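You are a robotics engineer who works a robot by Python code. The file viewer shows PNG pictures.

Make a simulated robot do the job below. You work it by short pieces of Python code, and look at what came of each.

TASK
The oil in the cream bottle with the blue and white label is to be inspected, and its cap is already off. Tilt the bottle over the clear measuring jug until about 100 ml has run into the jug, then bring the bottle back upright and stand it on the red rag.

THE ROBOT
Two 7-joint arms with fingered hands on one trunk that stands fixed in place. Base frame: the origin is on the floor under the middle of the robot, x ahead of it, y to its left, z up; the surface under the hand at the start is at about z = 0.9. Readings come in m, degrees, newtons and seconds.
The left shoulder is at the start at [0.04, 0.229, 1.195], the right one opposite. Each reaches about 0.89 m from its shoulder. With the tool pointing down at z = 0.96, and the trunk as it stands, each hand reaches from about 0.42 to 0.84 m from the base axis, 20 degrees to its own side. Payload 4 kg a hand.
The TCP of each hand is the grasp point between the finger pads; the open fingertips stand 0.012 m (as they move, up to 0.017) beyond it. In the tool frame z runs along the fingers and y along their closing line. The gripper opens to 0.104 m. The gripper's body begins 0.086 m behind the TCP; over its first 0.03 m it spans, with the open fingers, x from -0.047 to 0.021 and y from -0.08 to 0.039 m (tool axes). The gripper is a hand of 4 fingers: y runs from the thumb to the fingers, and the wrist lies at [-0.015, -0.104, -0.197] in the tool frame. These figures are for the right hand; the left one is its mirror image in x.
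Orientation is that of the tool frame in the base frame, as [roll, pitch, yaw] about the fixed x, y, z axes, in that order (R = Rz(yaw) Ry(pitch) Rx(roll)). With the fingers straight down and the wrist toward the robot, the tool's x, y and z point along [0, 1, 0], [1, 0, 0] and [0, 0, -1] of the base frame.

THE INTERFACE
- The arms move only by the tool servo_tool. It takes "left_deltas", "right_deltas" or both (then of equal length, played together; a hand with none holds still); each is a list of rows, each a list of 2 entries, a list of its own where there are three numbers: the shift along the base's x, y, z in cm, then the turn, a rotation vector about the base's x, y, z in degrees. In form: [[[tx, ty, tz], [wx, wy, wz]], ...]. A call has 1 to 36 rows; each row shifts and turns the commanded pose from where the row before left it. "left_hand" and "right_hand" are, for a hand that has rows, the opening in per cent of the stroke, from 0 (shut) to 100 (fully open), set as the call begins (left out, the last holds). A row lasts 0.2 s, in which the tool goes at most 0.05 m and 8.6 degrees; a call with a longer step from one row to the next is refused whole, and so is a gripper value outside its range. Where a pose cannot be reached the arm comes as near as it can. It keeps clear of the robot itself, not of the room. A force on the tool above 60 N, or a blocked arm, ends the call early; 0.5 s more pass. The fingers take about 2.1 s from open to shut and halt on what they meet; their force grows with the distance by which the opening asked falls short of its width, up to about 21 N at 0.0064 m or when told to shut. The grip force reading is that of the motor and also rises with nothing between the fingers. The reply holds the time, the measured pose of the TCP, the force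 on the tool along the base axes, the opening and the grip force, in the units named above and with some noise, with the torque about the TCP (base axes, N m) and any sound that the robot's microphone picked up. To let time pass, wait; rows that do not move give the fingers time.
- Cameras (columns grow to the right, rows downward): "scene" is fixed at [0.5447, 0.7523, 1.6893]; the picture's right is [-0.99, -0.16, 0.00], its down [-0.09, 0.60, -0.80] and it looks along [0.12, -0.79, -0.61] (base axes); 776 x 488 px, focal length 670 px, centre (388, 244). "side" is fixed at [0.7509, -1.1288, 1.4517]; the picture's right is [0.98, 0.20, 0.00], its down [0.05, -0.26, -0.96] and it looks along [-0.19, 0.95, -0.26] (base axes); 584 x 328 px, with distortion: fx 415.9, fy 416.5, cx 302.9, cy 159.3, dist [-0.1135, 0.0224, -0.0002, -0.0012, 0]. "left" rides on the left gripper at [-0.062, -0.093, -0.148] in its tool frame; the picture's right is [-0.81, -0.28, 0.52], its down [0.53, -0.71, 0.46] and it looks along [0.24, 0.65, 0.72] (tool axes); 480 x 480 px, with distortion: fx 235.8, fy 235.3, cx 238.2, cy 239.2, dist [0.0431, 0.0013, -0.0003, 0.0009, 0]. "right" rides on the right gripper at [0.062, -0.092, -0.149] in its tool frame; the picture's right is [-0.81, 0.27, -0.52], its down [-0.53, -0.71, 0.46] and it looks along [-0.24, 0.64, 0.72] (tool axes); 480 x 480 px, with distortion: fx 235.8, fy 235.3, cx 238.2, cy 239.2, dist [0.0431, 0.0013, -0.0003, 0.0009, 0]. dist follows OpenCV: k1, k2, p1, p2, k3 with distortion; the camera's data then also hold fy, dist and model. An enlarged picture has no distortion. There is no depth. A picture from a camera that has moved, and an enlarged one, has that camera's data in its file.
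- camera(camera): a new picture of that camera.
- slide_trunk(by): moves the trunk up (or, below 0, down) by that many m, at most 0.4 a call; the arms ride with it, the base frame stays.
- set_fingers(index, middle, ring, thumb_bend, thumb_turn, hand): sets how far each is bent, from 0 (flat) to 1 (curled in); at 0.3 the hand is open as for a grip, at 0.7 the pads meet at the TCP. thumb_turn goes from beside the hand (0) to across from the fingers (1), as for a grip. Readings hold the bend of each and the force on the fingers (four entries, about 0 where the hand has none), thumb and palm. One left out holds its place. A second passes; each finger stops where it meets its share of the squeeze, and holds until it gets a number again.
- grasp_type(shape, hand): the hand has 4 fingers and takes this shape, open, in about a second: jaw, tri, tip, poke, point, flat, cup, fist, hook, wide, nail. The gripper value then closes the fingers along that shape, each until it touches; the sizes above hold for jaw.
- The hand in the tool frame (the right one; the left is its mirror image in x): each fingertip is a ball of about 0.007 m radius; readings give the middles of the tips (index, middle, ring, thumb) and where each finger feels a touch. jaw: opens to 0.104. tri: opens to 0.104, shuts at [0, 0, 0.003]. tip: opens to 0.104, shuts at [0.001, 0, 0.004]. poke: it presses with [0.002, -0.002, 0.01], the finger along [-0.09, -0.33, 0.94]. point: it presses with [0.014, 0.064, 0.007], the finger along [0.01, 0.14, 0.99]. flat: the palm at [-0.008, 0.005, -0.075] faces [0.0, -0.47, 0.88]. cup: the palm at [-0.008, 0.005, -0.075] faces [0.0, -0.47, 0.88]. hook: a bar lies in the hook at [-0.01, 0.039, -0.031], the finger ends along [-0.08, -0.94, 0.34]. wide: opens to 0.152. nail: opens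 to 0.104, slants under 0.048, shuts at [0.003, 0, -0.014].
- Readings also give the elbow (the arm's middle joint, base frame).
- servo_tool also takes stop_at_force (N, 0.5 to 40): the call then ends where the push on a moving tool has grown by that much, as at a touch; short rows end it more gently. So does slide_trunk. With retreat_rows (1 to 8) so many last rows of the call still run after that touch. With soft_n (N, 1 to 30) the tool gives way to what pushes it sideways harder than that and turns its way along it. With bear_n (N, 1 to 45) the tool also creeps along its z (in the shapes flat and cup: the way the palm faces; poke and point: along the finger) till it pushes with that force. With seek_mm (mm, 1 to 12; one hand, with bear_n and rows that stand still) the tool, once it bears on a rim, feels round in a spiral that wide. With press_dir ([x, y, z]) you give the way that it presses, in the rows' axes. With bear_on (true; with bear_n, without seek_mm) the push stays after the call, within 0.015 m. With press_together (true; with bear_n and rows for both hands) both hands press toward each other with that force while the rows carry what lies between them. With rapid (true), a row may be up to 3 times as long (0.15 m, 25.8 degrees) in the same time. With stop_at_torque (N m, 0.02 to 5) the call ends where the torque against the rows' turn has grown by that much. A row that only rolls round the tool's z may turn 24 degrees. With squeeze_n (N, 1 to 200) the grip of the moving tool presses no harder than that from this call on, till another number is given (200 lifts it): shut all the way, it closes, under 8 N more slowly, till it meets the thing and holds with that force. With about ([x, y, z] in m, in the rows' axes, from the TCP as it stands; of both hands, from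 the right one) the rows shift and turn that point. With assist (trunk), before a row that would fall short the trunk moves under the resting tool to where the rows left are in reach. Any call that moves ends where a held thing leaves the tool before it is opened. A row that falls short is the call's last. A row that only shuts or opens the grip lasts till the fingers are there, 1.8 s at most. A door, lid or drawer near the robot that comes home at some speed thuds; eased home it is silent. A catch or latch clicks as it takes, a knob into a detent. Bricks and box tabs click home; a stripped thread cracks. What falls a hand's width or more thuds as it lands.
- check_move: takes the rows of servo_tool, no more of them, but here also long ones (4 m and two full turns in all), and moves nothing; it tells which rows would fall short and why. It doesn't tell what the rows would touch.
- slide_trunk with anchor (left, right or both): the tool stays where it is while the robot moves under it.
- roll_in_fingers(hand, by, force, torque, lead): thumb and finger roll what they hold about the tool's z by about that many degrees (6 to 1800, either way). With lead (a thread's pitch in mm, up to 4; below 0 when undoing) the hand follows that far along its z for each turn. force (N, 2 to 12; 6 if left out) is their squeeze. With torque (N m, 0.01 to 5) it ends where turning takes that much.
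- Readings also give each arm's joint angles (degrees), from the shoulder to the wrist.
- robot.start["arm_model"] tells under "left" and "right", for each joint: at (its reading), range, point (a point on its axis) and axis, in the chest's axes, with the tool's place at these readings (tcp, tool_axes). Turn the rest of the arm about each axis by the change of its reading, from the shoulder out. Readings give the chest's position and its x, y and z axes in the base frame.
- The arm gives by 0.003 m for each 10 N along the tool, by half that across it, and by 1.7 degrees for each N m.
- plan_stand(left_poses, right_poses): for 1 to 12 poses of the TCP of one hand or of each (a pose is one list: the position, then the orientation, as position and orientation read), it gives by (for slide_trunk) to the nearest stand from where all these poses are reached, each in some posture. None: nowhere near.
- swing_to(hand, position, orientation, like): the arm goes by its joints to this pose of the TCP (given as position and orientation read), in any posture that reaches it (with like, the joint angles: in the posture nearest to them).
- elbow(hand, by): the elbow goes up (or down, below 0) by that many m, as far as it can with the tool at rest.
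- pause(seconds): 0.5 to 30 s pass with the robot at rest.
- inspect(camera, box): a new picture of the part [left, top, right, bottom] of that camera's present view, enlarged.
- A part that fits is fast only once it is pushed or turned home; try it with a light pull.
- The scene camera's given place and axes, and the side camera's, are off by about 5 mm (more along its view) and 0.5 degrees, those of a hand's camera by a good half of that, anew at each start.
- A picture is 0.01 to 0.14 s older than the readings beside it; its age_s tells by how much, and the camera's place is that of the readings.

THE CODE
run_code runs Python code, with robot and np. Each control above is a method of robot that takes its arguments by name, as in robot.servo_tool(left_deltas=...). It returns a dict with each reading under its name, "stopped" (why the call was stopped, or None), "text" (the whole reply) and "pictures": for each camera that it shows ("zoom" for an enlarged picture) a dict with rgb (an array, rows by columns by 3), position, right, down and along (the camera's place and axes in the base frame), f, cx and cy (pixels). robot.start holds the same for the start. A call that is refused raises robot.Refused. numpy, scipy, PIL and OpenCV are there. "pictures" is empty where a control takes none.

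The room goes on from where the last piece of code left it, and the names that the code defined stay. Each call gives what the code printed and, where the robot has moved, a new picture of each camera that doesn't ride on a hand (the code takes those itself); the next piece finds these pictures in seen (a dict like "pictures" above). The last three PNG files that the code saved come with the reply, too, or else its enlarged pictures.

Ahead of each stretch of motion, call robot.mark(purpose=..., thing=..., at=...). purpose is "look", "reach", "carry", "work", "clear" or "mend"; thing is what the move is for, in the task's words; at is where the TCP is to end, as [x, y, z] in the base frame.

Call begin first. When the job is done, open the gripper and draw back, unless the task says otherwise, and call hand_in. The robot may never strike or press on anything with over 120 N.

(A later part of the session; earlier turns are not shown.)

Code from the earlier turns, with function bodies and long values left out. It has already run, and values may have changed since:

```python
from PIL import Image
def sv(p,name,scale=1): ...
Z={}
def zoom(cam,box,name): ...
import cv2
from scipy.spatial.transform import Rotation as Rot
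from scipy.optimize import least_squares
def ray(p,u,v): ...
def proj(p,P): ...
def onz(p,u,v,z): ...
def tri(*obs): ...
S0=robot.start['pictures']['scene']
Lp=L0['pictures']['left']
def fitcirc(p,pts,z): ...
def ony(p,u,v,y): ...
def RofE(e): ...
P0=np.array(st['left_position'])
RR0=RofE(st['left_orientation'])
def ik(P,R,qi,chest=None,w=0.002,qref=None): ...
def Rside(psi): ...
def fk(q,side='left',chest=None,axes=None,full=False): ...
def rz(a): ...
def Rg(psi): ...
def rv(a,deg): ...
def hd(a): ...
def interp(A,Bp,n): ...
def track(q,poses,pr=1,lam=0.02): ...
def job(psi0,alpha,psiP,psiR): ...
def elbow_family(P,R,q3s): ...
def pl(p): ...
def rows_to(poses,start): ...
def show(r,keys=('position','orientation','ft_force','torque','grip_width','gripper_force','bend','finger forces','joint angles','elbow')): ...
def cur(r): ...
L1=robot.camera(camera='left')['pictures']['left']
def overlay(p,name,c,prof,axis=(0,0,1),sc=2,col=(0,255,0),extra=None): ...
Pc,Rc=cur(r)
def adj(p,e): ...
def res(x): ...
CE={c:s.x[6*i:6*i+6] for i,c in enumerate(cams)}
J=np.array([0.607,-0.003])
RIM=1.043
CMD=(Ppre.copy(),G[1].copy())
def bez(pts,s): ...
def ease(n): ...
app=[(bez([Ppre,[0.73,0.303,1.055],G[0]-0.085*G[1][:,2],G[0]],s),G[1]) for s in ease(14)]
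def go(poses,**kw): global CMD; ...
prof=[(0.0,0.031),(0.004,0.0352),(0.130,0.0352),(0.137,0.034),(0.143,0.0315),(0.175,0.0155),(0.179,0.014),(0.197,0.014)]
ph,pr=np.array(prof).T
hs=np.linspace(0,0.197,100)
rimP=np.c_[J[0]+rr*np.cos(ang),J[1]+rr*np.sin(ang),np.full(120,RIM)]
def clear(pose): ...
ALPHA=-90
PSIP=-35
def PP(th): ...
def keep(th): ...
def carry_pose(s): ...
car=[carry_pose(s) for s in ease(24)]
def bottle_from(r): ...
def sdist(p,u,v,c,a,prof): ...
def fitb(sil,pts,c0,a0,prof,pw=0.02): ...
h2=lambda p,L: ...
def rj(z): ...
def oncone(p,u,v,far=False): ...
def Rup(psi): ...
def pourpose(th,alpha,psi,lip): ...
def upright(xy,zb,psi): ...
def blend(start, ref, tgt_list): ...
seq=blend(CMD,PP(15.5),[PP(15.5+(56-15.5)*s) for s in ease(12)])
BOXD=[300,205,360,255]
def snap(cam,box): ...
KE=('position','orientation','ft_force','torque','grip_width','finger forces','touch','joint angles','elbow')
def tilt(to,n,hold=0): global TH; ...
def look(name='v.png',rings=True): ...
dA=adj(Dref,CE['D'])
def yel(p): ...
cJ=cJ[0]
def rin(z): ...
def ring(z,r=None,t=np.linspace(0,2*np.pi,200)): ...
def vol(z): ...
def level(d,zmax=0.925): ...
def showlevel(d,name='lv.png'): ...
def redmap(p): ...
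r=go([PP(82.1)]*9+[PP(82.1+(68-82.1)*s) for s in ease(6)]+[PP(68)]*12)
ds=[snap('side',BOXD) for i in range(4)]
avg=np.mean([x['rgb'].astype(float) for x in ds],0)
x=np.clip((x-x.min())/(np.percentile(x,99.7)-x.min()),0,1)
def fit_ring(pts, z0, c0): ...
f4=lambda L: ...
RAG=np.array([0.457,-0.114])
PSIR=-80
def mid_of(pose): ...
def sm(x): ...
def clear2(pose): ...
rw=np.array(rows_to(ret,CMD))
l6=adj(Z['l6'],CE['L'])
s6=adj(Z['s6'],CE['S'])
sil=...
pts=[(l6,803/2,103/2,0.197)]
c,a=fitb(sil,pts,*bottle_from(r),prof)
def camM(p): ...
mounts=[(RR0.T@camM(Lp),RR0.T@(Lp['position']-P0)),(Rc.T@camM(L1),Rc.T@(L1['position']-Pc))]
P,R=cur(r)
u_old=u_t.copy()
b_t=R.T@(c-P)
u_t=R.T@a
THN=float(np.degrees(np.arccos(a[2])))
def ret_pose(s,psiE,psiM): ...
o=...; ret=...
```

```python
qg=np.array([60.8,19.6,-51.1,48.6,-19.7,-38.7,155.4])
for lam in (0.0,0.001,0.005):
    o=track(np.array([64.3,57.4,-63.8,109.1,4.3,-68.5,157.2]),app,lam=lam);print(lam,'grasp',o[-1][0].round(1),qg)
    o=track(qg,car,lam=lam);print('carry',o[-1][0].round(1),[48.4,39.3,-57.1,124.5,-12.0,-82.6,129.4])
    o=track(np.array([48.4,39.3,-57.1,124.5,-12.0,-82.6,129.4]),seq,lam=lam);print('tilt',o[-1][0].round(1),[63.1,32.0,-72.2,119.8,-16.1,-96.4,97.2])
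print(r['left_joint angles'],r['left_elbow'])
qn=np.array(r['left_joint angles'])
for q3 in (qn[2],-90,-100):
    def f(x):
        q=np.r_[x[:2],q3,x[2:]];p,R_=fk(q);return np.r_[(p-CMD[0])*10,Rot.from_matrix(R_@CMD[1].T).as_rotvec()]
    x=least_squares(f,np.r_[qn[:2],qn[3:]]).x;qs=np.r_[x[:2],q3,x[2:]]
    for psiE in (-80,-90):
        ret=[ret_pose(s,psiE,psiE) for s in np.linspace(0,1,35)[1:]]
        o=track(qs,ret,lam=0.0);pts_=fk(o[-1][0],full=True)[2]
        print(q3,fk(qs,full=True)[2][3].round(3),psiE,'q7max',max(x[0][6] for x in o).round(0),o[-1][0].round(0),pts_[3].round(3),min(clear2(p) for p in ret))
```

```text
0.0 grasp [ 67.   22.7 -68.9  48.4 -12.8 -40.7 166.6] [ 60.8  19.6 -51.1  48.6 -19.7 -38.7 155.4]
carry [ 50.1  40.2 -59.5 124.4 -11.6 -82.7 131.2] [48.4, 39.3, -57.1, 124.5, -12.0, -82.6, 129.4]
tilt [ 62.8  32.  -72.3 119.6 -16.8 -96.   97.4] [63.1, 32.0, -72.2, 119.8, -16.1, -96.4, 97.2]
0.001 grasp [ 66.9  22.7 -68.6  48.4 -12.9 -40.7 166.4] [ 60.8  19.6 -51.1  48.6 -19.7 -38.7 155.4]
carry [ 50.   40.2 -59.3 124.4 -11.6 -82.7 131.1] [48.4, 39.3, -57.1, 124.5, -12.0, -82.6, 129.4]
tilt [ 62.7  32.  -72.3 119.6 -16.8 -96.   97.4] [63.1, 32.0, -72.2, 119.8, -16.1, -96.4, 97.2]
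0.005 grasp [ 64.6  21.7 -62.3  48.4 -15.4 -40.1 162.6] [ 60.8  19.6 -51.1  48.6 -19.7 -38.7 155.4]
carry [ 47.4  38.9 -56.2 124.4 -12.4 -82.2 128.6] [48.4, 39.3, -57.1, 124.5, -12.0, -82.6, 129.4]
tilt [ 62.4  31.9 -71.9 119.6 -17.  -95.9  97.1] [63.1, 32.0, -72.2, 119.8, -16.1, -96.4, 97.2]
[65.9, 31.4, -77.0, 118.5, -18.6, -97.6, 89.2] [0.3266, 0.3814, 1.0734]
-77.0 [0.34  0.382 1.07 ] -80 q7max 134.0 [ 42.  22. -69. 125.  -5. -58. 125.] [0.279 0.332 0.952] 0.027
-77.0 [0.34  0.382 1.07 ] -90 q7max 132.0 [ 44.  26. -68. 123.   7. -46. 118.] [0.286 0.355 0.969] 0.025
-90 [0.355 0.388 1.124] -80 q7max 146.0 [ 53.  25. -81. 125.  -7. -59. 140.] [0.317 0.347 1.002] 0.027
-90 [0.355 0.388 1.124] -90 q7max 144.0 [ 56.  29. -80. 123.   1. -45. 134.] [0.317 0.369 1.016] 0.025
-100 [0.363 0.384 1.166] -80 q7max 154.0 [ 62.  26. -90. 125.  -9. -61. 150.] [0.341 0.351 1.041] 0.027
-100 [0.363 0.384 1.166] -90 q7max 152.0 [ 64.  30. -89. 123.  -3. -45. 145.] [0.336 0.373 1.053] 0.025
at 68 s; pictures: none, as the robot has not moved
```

```python
def clear(pose):
    P,R=pose;base=P+R@b_t;u=R@u_t
    d=rimP-base;h=d@u;rad=np.linalg.norm(d-np.outer(h,u),axis=1)
    D=np.sqrt((h[:,None]-hs)**2+(rad[:,None]-np.interp(hs,ph,pr))**2).min(1)
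    return round(D.min(),4)
PSIR=-82
ret=[ret_pose(s,PSIR,PSIR) for s in np.linspace(0,1,35)[1:]]
ret[:8]=blend(CMD,PP(THN),ret[:8])
print(np.linalg.norm(np.array(rows_to(ret,CMD)),axis=2).max(0),min(clear(p) for p in ret),min(clear2(p) for p in ret))
robot.mark(purpose='carry',thing='cream bottle, upright onto the red rag',at=[float(x) for x in upright(RAG,0.902,PSIR)[0]])
e=robot.elbow(hand='left',by=0.05);show(e,KE)
print(cur(e)[0]-CMD[0],np.degrees(Rot.from_matrix(cur(e)[1]@CMD[1].T).as_rotvec()))
ck=robot.check_move(left_deltas=rows_to(ret,CMD))['text'];print(ck)
if 'every row is in reach' in ck and np.linalg.norm(cur(e)[0]-CMD[0])<0.005:
    r=go(ret);show(r,KE)
    print(cur(r)[0]-CMD[0],np.degrees(Rot.from_matrix(cur(r)[1]@CMD[1].T).as_rotvec()))
    c,a=bottle_from(r);print(c,a)
    zoom('left',[105,130,365,400],'l7');zoom('scene',[450,210,600,370],'s7');zoom('side',[220,160,320,280],'d7')
    overlay(adj(Z['l7'],CE['L']),'o1.png',c,prof,a);overlay(adj(Z['s7'],CE['S']),'o2.png',c,prof,a);overlay(adj(Z['d7'],CE['D']),'o3.png',c,prof,a,sc=3)
```

```text
[2.6158 6.7804] 0.0204 0.027
t 68.4 stopped None
   position [0.6238, 0.1099, 1.0725]
   orientation [128.5, 8.6, 104.4]
   ft_force [0.0, 0.6, -3.4]
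   torque [-0.11, -0.05, 0.01]
   grip_width 0.0492
   finger forces [13.6, 5.9, 1.9, 0.0, 26.8, 0.1]
   touch [[-0.0044, 0.0307, -0.0076], [0.0119, 0.0294, 0.0018], [0.0271, 0.0291, -0.002], [-0.0008, -0.0345, -0.017]]
   joint angles [76.9, 32.5, -89.7, 118.5, -12.1, -100.3, 99.5]
   elbow [0.3388, 0.3863, 1.1299]
   chest [0.0173, 0.0005, 1.1956] [[0.9999, 0.0, -0.014], [0.0, 1.0, 0.0], [0.014, 0.0, 0.9999]]
[ 0.001   0.0005 -0.0012] [-0.2697 -0.0426 -0.0107]
every row is in reach
left fingertips at the last pose, as now bent (base frame): [[0.489, -0.134, 1.01], [0.492, -0.129, 0.995], [0.494, -0.119, 0.982], [0.426, -0.141, 1.002]]
t 75.4 stopped None
   position [0.4585, -0.1342, 1.0043]
   orientation [169.1, 68.4, 87.5]
   ft_force [0.0, -0.1, -4.8]
   torque [-0.08, 0.0, 0.0]
   grip_width 0.0484
   finger forces [14.5, 5.9, 3.3, 0.0, 25.8, 0.0]
   touch [[-0.0045, 0.0322, -0.008], [0.012, 0.029, 0.0009], [0.0274, 0.0303, -0.0009], [-0.0013, -0.035, -0.0176]]
   joint angles [52.6, 25.7, -79.2, 125.1, -5.2, -56.4, 137.0]
   elbow [0.2998, 0.3499, 1.0027]
   chest [0.0156, -0.0003, 1.1944] [[0.9999, 0.0, -0.0139], [0.0, 1.0, 0.0001], [0.0139, -0.0001, 0.9999]]
[-0.0008 -0.0005 -0.0003] [ 0.1326  0.2649 -0.1119]
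[ 0.4558 -0.1143  0.9158] [ 0.0046 -0.0023  1.    ]
l7 (480, 480, 3) {'position': array([ 0.3448, -0.0325,  1.1108]), 'right': array([-0.2075, -0.8103,  0.548 ]), 'down': array([-0.6293, -0.3183, -0.709 ]), 'along': array([ 0.7489, -0.492 , -0.4438]), 'f': 424.6, 'cx': 245.8, 'cy': 195.2, 'age_s': 0.049}
s7 (488, 776, 3) {'position': array([0.5447, 0.7523, 1.6893]), 'right': array([-0.9878, -0.1556,  0.    ]), 'down': array([-0.0942,  0.5979, -0.796 ]), 'along': array([ 0.1239, -0.7863, -0.6053]), 'f': 2044.7, 'cx': -29.9, 'cy': 103.7, 'age_s': 0.052}
d7 (327, 584, 3) {'position': array([ 0.7509, -1.1288,  1.4517]), 'right': array([0.9807, 0.1956, 0.    ]), 'down': array([ 0.0513, -0.2573, -0.965 ]), 'along': array([-0.1887,  0.9463, -0.2623]), 'f': 1120.4, 'cx': 381.7, 'cy': -2.0, 'age_s': 0.052}
at 75 s; pictures: scene, side, o1.png, o2.png, o3.png
```

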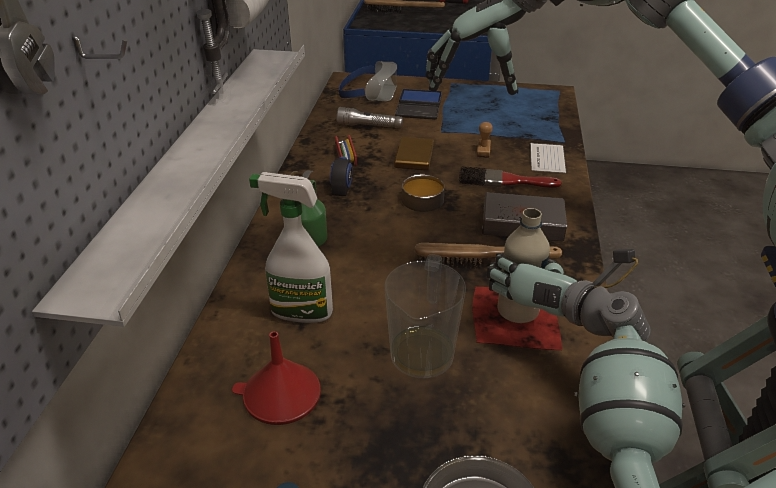

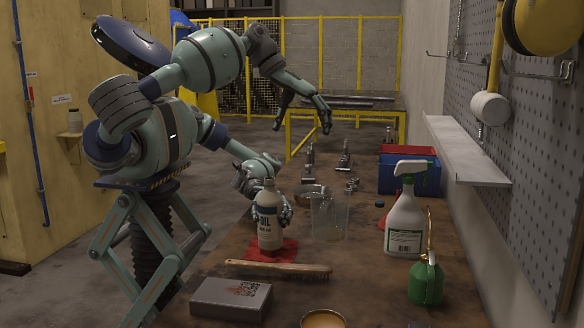

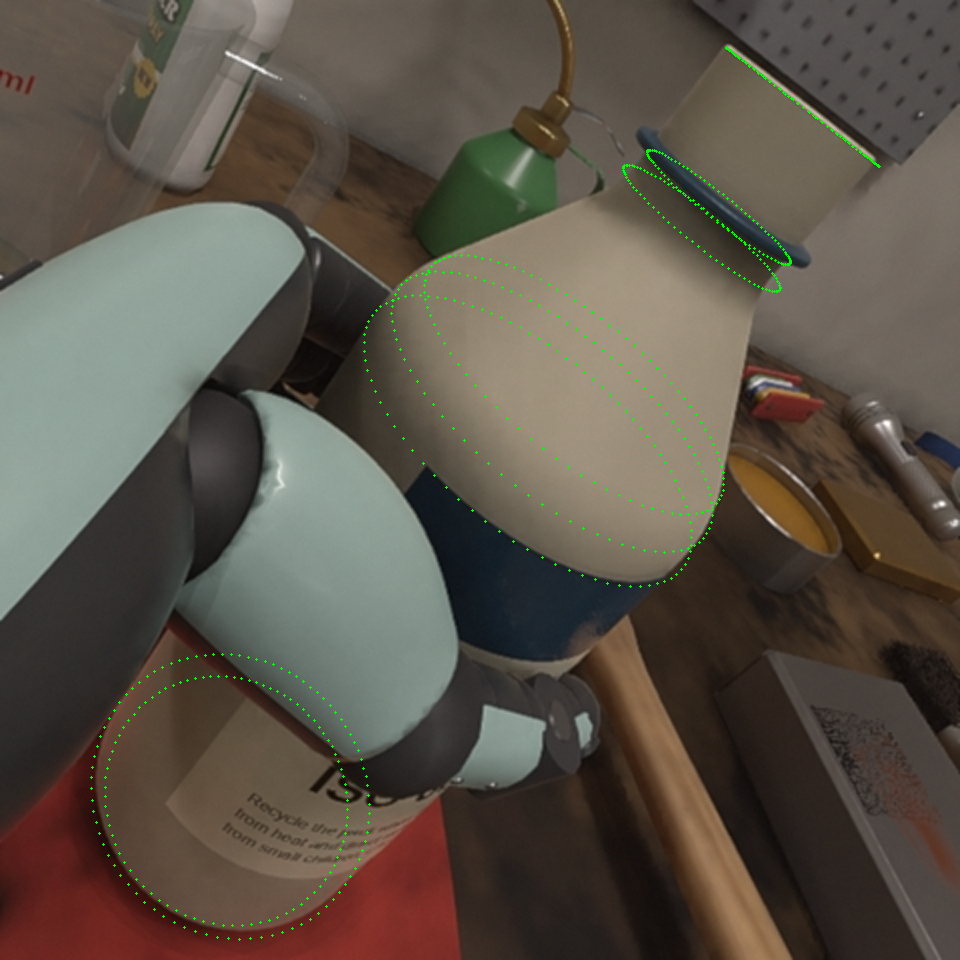

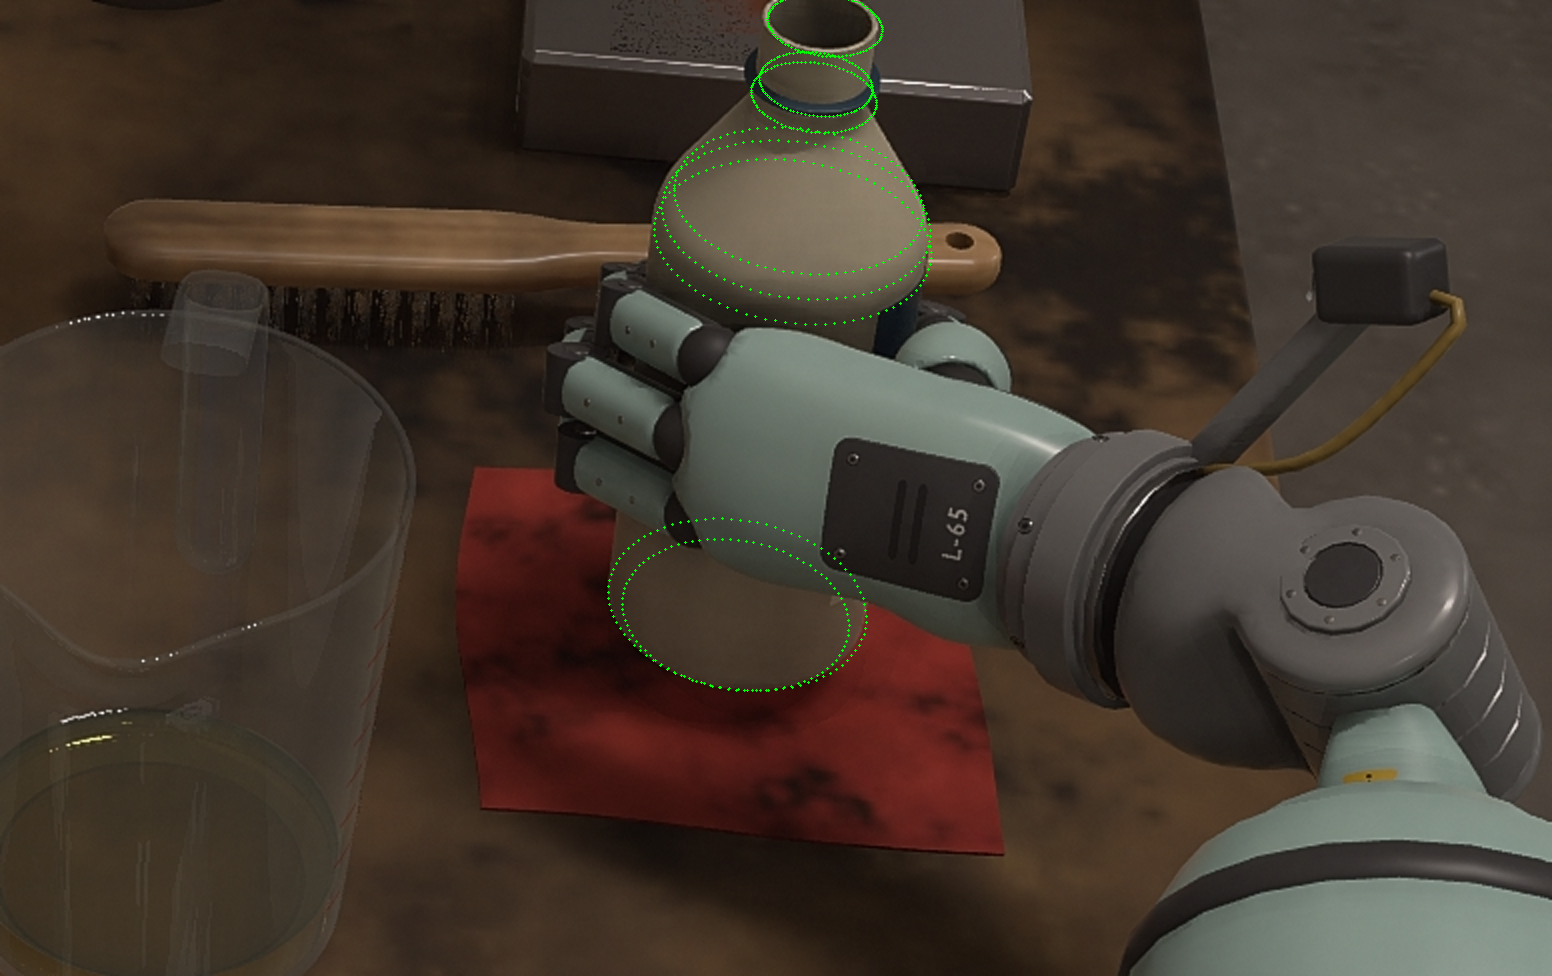

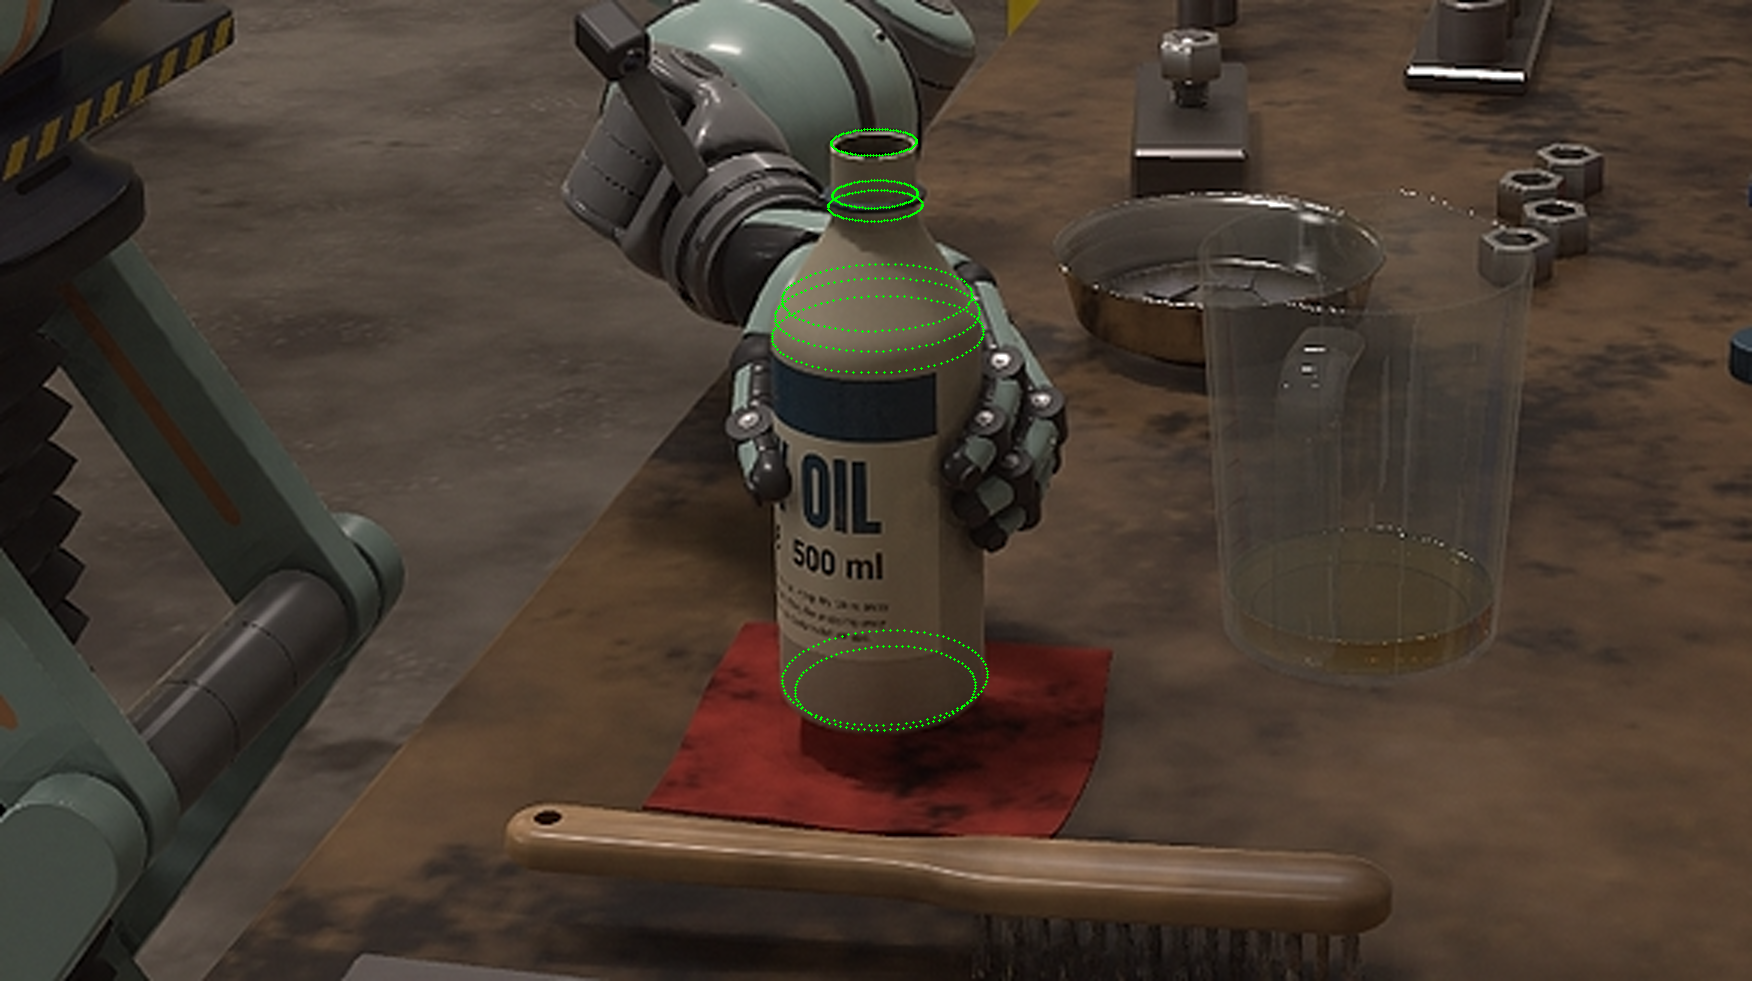

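```python
rows=[[[0,0,-z],[0,0,0]] for z in (0.3,0.4,0.3,0.2,0.15,0.1,0.1,0.1,0.1,0.1)]
r=robot.servo_tool(left_deltas=rows,stop_at_force=4);print(r['text'])
CMD=cur(r);c,a=bottle_from(r);print(c,a)
zoom('side',[220,160,320,280],'d7');overlay(adj(Z['d7'],CE['D']),'o3.png',c,prof,a,sc=3)
```

```text
clock: 77.8
left_position: [0.4601, -0.1316, 0.9904]
left_orientation: [169.2, 68.5, 87.7]
left_ft_force: [-0.1, -0.2, -4.2]
left_torque: [-0.13, 0.01, -0.02]
left_grip_width: 0.0484
left_gripper_force: 21.0
left_shape: jaw
left_bend: [0.53, 0.51, 0.49, 0.51, 0.99]
left_finger forces: [14.6, 5.8, 3.2, 0.1, 25.4, 0.0]
left_fingertips: [[-0.0054, 0.0299, 0.0029], [0.0116, 0.032, 0.0036], [0.0274, 0.0352, 0.0], [-0.0016, -0.0339, 0.0023]]
left_touch: [[-0.0049, 0.0324, -0.0083], [0.0122, 0.028, 0.0008], [0.0278, 0.0302, -0.0013], [-0.0008, -0.0365, -0.018]]
left_joint angles: [51.1, 26.1, -79.6, 124.3, -7.0, -54.9, 137.3]
left_elbow: [0.2943, 0.3536, 0.9962]
right_position: [0.563, -0.2101, 1.2675]
right_orientation: [-179.8, 0.0, 90.0]
right_ft_force: [1.1, 0.4, -0.8]
right_torque: [-0.01, -0.02, 0.0]
right_grip_width: 0.1038
right_gripper_force: 0.1
right_shape: jaw
right_bend: [0.3, 0.3, 0.3, 0.3, 0.97]
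right_finger forces: [0.0, 0.0, 0.0, 0.0, 0.0, 0.0]
right_fingertips: [[0.0063, 0.058, 0.0036], [-0.0112, 0.059, 0.004], [-0.0275, 0.0588, 0.0001], [-0.0007, -0.0586, 0.0023]]
right_joint angles: [127.0, 45.2, -93.1, 96.5, -91.0, 86.6, -128.7]
right_elbow: [0.2508, -0.4545, 1.3512]
left joints allow a turn about the tool's z of: [330.0, -110.0]
trunk travel left (down, up): [-0.4, 0.107]
chest position: [0.0158, 0.0007, 1.1936]
chest axes: [[0.9999, 0.0, -0.0139], [0.0, 1.0, 0.0001], [0.0139, -0.0001, 0.9999]]
stopped in row 10 (left hand): the force on the tool changed by as much as was asked; the commanded pose now lies on the row's line, as far along as the tool got
[ 0.4573 -0.1119  0.9018] [ 0.0053 -0.0006  1.    ]
d7 (327, 584, 3) {'position': array([ 0.7509, -1.1288,  1.4517]), 'right': array([0.9807, 0.1956, 0.    ]), 'down': array([ 0.0513, -0.2573, -0.965 ]), 'along': array([-0.1887,  0.9463, -0.2623]), 'f': 1120.4, 'cx': 381.7, 'cy': -2.0, 'age_s': 0.049}
at 78 s; pictures: scene, side, d7.png, o3.png
```

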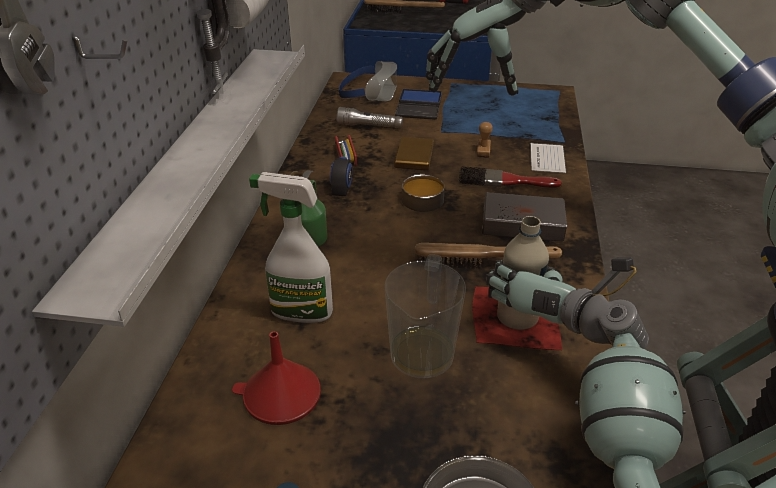

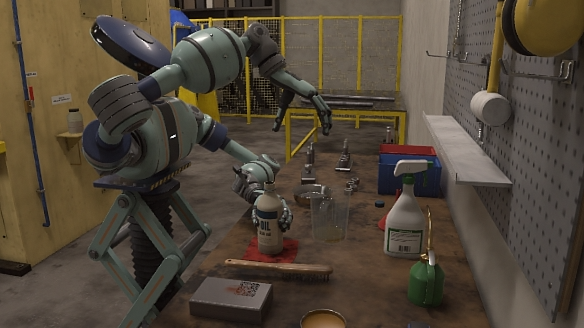

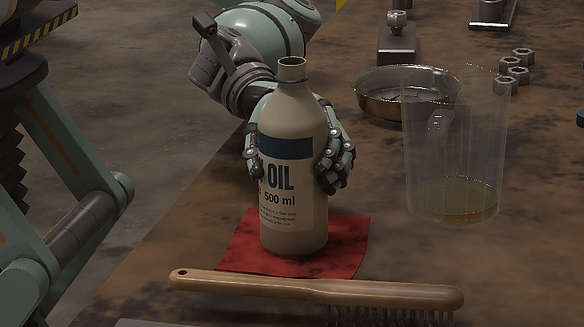

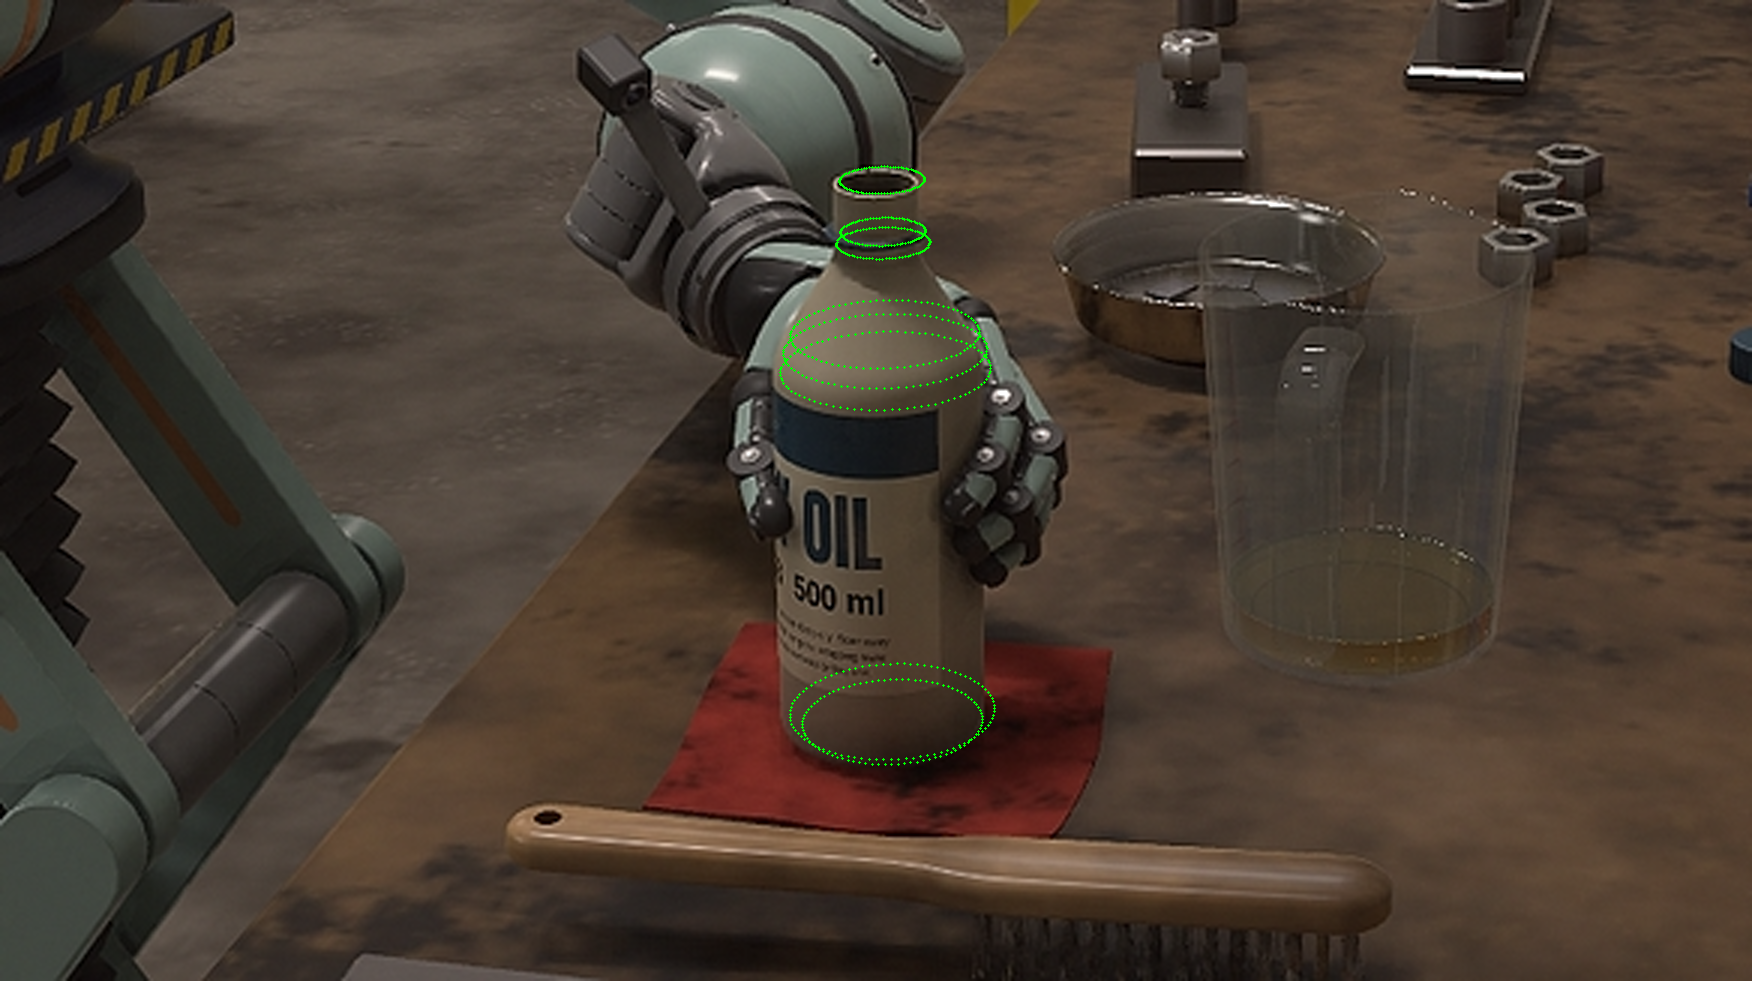

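```python
r=robot.servo_tool(left_deltas=[[[0,0,-0.07],[0,0,0]],[[0,0,-0.06],[0,0,0]]]+[[[0,0,0],[0,0,0]]]*4)
show(r,('position','orientation','mean force','torque','finger forces','elbow'));CMD=cur(r);print(bottle_from(r))
```

```text
t 79.0 stopped None
   position [0.4597, -0.1317, 0.9899]
   orientation [169.0, 68.4, 87.4]
   mean force [0.12, -0.09, -1.04]
   torque [-0.04, -0.05, 0.04]
   finger forces [14.4, 5.7, 3.0, 0.0, 25.4, 0.0]
   elbow [0.2943, 0.3536, 0.9962]
   chest [0.0155, 0.0008, 1.1936] [[0.9999, 0.0, -0.0136], [0.0, 1.0, 0.0], [0.0136, 0.0, 0.9999]]
(array([ 0.4571, -0.1118,  0.9014]), array([ 0.004 , -0.0023,  1.    ]))
at 79 s; pictures: scene, side
```

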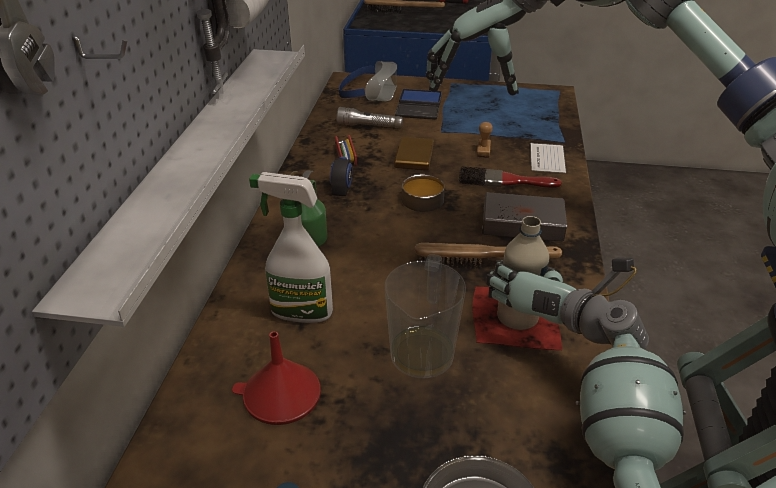

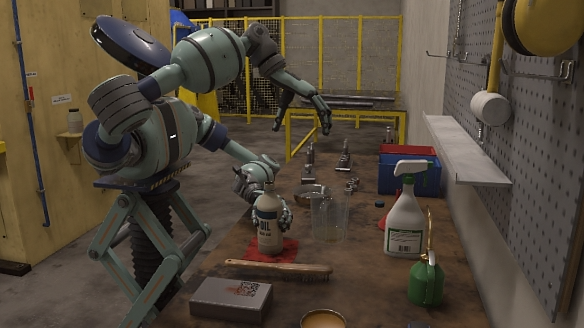

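```python
P,R=CMD;zt=R[:,2];print(zt,R[:,1])
Pend=np.array([0.45,0.0,1.125])
out=[(bez([P,P-0.075*zt,P-0.105*zt+[-0.003,0,0.03],Pend],s),R) for s in ease(12)]
def clear3(pose):
    P,R=pose
    hand=[[x,y,z] for x in (-0.006,0.011,0.028) for y,z in ((0.06,0.004),(0.061,-0.017),(0.055,-0.045),(0.032,-0.085))]+[[0,-0.059,0.002],[0,-0.052,-0.02]]
    Hs=P+np.array(hand)@R.T
    dj=min(np.linalg.norm(rimP-h,axis=1).min() if h[2]>RIM else np.hypot(*(h[:2]-J))-rj(h[2]) for h in Hs)-0.01
    db=min(np.hypot(h[0]-0.457,h[1]+0.112) for h in Hs)-0.0352-0.009
    return round(dj,3),round(db,3)
print([clear3(p) for p in out])
ck=robot.check_move(left_deltas=rows_to(out,CMD))['text'];print(ck)
robot.mark(purpose='clear',thing='cream bottle on the red rag',at=[float(x) for x in Pend])
r=robot.servo_tool(left_deltas=[[[0,0,0],[0,0,0]]]*6,left_hand=100);show(r,('position','grip_width','finger forces','ft_force'))
if 'every row is in reach' in ck and r['left_grip_width']>0.1 and max(r['left_finger forces'])<0.6:
    r=go(out);show(r)
    zoom('side',[230,165,370,275],'df');sv(Z['df'],'df.png',2)
    zoom('scene',[360,200,600,400],'sf');sv(Z['sf'],'sf.png',2)
    Lf=robot.camera(camera='left')['pictures']['left'];sv(Lf,'l.png',2)
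```

```text
[ 0.1492 -0.9204 -0.3614] [0.9887 0.1327 0.0702]
[(np.float64(0.054), np.float64(0.008)), (np.float64(0.05), np.float64(0.01)), (np.float64(0.045), np.float64(0.015)), (np.float64(0.042), np.float64(0.018)), (np.float64(0.037), np.float64(0.025)), (np.float64(0.035), np.float64(0.035)), (np.float64(0.033), np.float64(0.045)), (np.float64(0.033), np.float64(0.056)), (np.float64(0.039), np.float64(0.066)), (np.float64(0.049), np.float64(0.072)), (np.float64(0.057), np.float64(0.076)), (np.float64(0.06), np.float64(0.077))]
every row is in reach
left fingertips at the last pose, as now bent (base frame): [[0.479, -0.002, 1.13], [0.482, 0.003, 1.115], [0.485, 0.013, 1.101], [0.416, -0.01, 1.122]]
t 85.2 stopped None
   position [0.4583, -0.1332, 0.9907]
   grip_width 0.0958
   finger forces [0.0, 0.0, 0.0, 0.0, 0.0, 0.0]
   ft_force [0.3, 0.7, 0.2]
   chest [0.0155, 0.0008, 1.1936] [[0.9999, 0.0, -0.0136], [0.0, 1.0, 0.0], [0.0136, 0.0, 0.9999]]
at 85 s; pictures: scene, side
```

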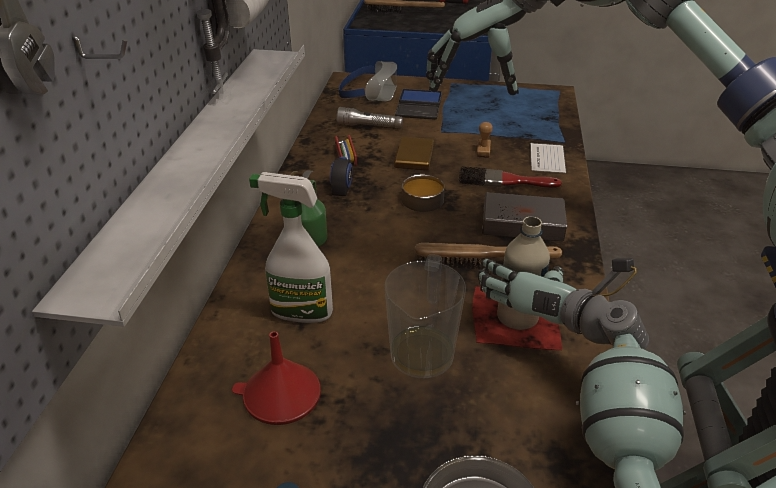

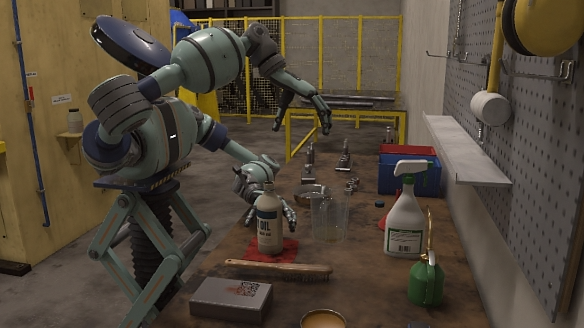

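```python
r=go(out,left_hand=100);show(r)
zoom('side',[230,165,370,275],'df');sv(Z['df'],'df.png',2)
zoom('scene',[360,200,600,400],'sf');sv(Z['sf'],'sf.png',2)
Lf=robot.camera(camera='left')['pictures']['left'];sv(Lf,'l.png',2)
```

```text
t 90.6 stopped None
   position [0.4509, -0.0014, 1.1232]
   orientation [169.1, 68.3, 87.4]
   ft_force [0.0, 0.7, 0.0]
   torque [0.0, -0.03, 0.02]
   grip_width 0.0958
   gripper_force 0.0
   bend [0.31, 0.3, 0.3, 0.34, 0.97]
   finger forces [0.1, 0.0, 0.1, 0.0, 0.0, 0.1]
   joint angles [67.6, 51.3, -69.8, 143.0, 21.8, -52.6, 135.3]
   elbow [0.2655, 0.4793, 1.1159]
   chest [0.0168, -0.0007, 1.1949] [[0.9999, 0.0, -0.0135], [0.0, 1.0, 0.0], [0.0135, 0.0, 0.9999]]
df (327, 584, 3) {'position': array([ 0.7509, -1.1288,  1.4517]), 'right': array([0.9807, 0.1956, 0.    ]), 'down': array([ 0.0513, -0.2573, -0.965 ]), 'along': array([-0.1887,  0.9463, -0.2623]), 'f': 1223.5, 'cx': 300.3, 'cy': -16.9, 'age_s': 0.043}
sf (488, 776, 3) {'position': array([0.5447, 0.7523, 1.6893]), 'right': array([-0.9878, -0.1556,  0.    ]), 'down': array([-0.0942,  0.5979, -0.796 ]), 'along': array([ 0.1239, -0.7863, -0.6053]), 'f': 1635.7, 'cx': 163.5, 'cy': 107.4, 'age_s': 0.051}
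at 94 s; pictures: scene, side, df.png, sf.png, l.png
```

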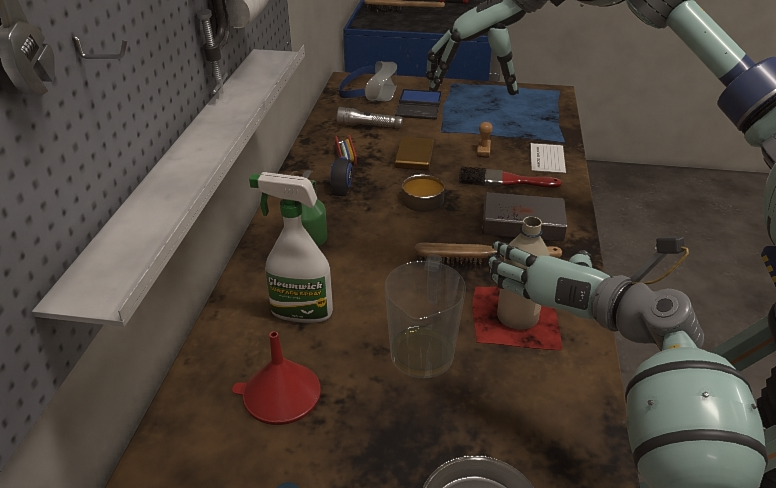

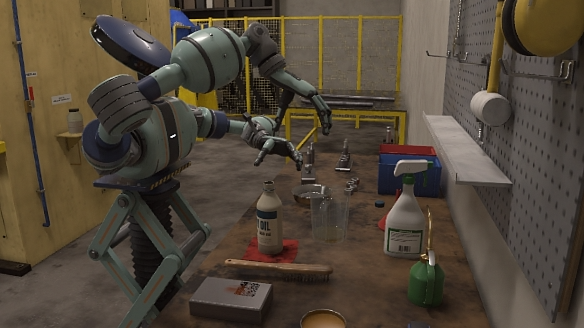

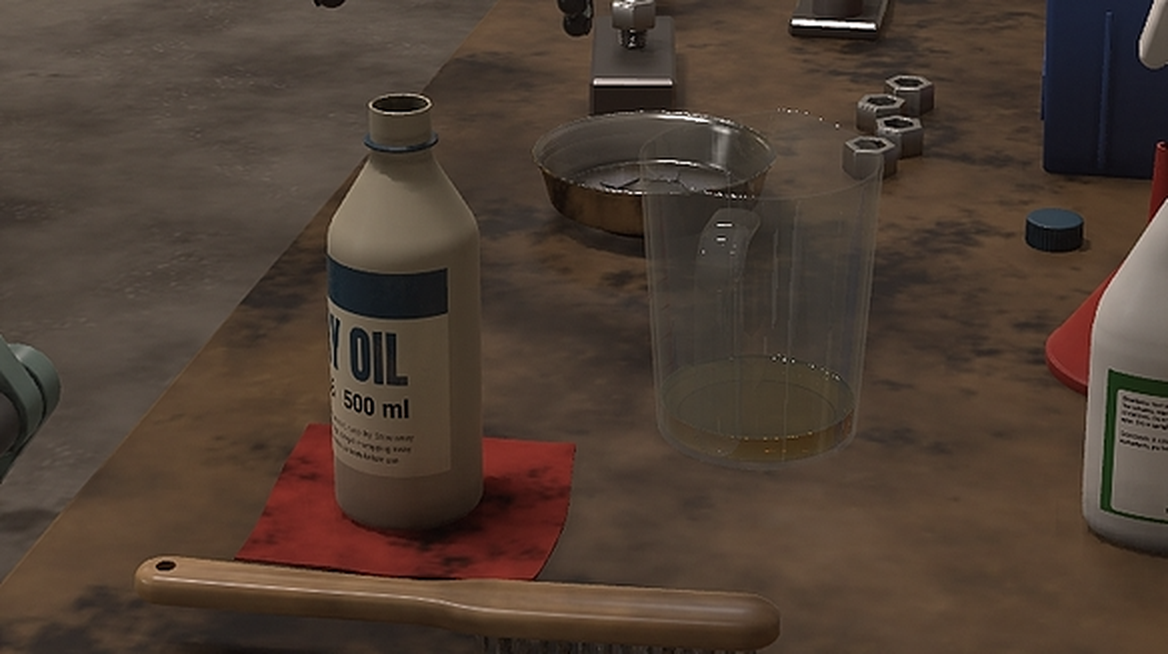

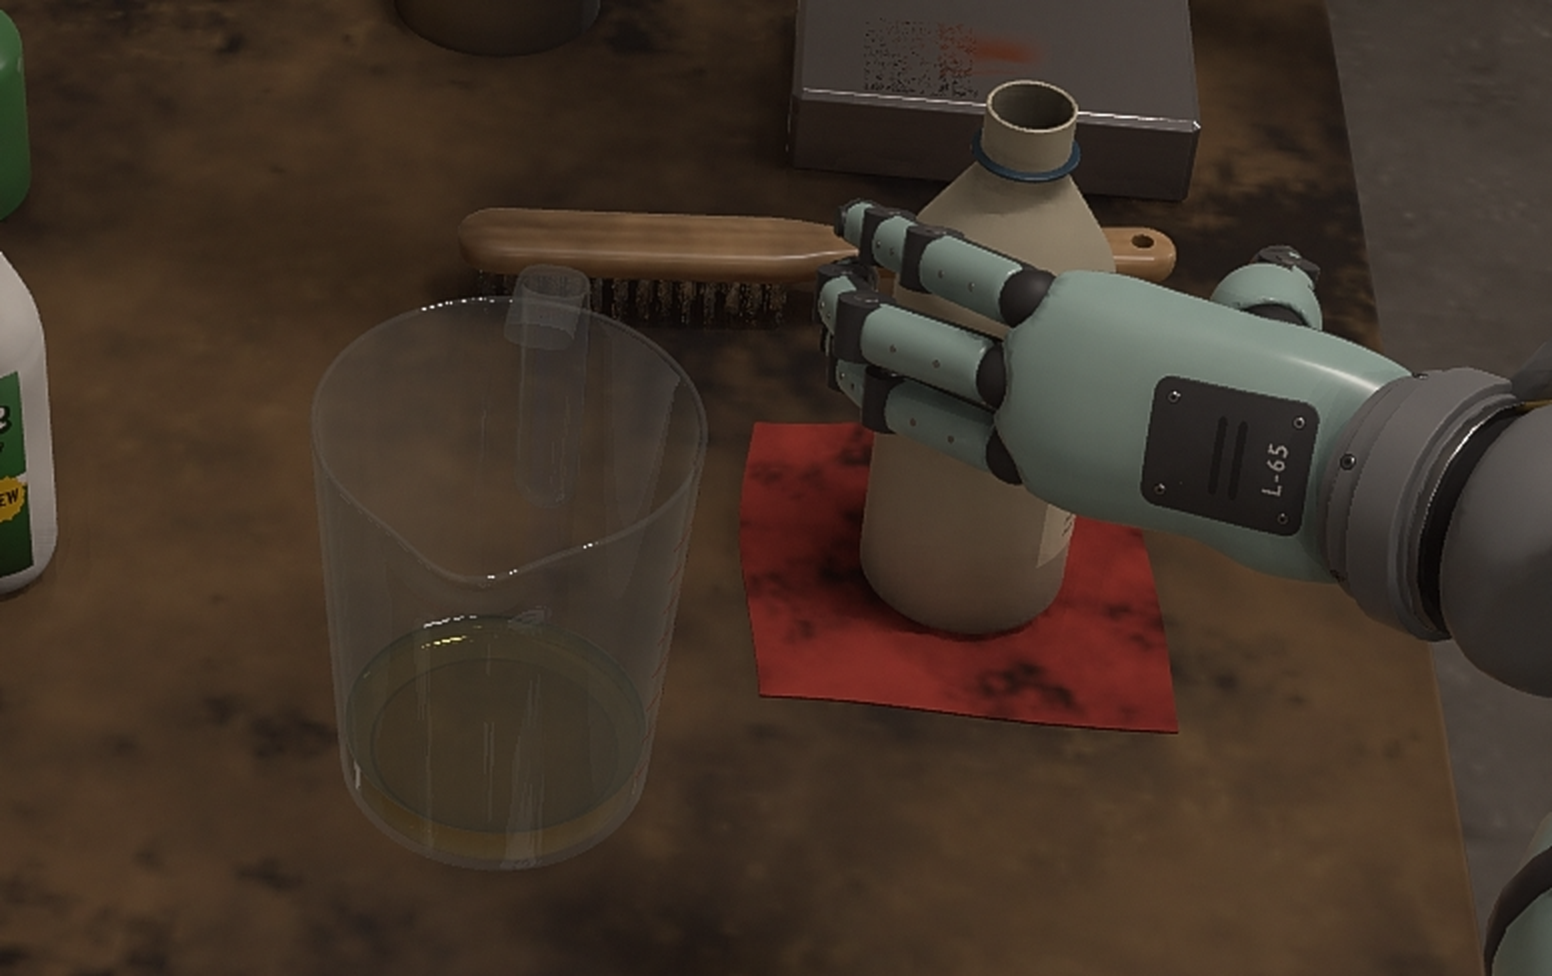

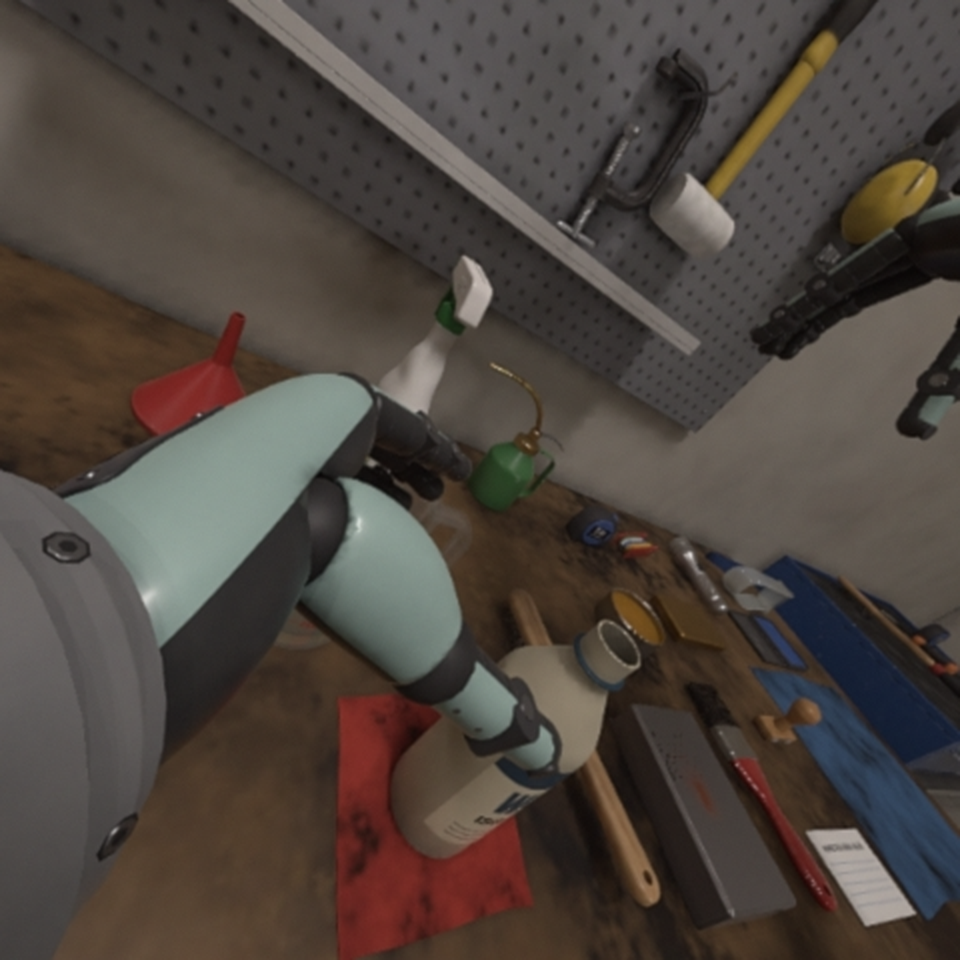

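```python
d=snap('side',BOXD);showlevel(d)
Sn=robot.camera(camera='scene')['pictures']['scene']
g=lambda p:cv2.GaussianBlur(p['rgb'].astype(np.float32),(0,0),1)
df=np.abs(g(Sn)-g(S0)).max(2)
Image.fromarray(cv2.resize(np.clip(df*6,0,255).astype(np.uint8),None,fx=1.5,fy=1.5)).save('diff.png')
```

```text
at 96 s; pictures: lv.png, diff.png
```

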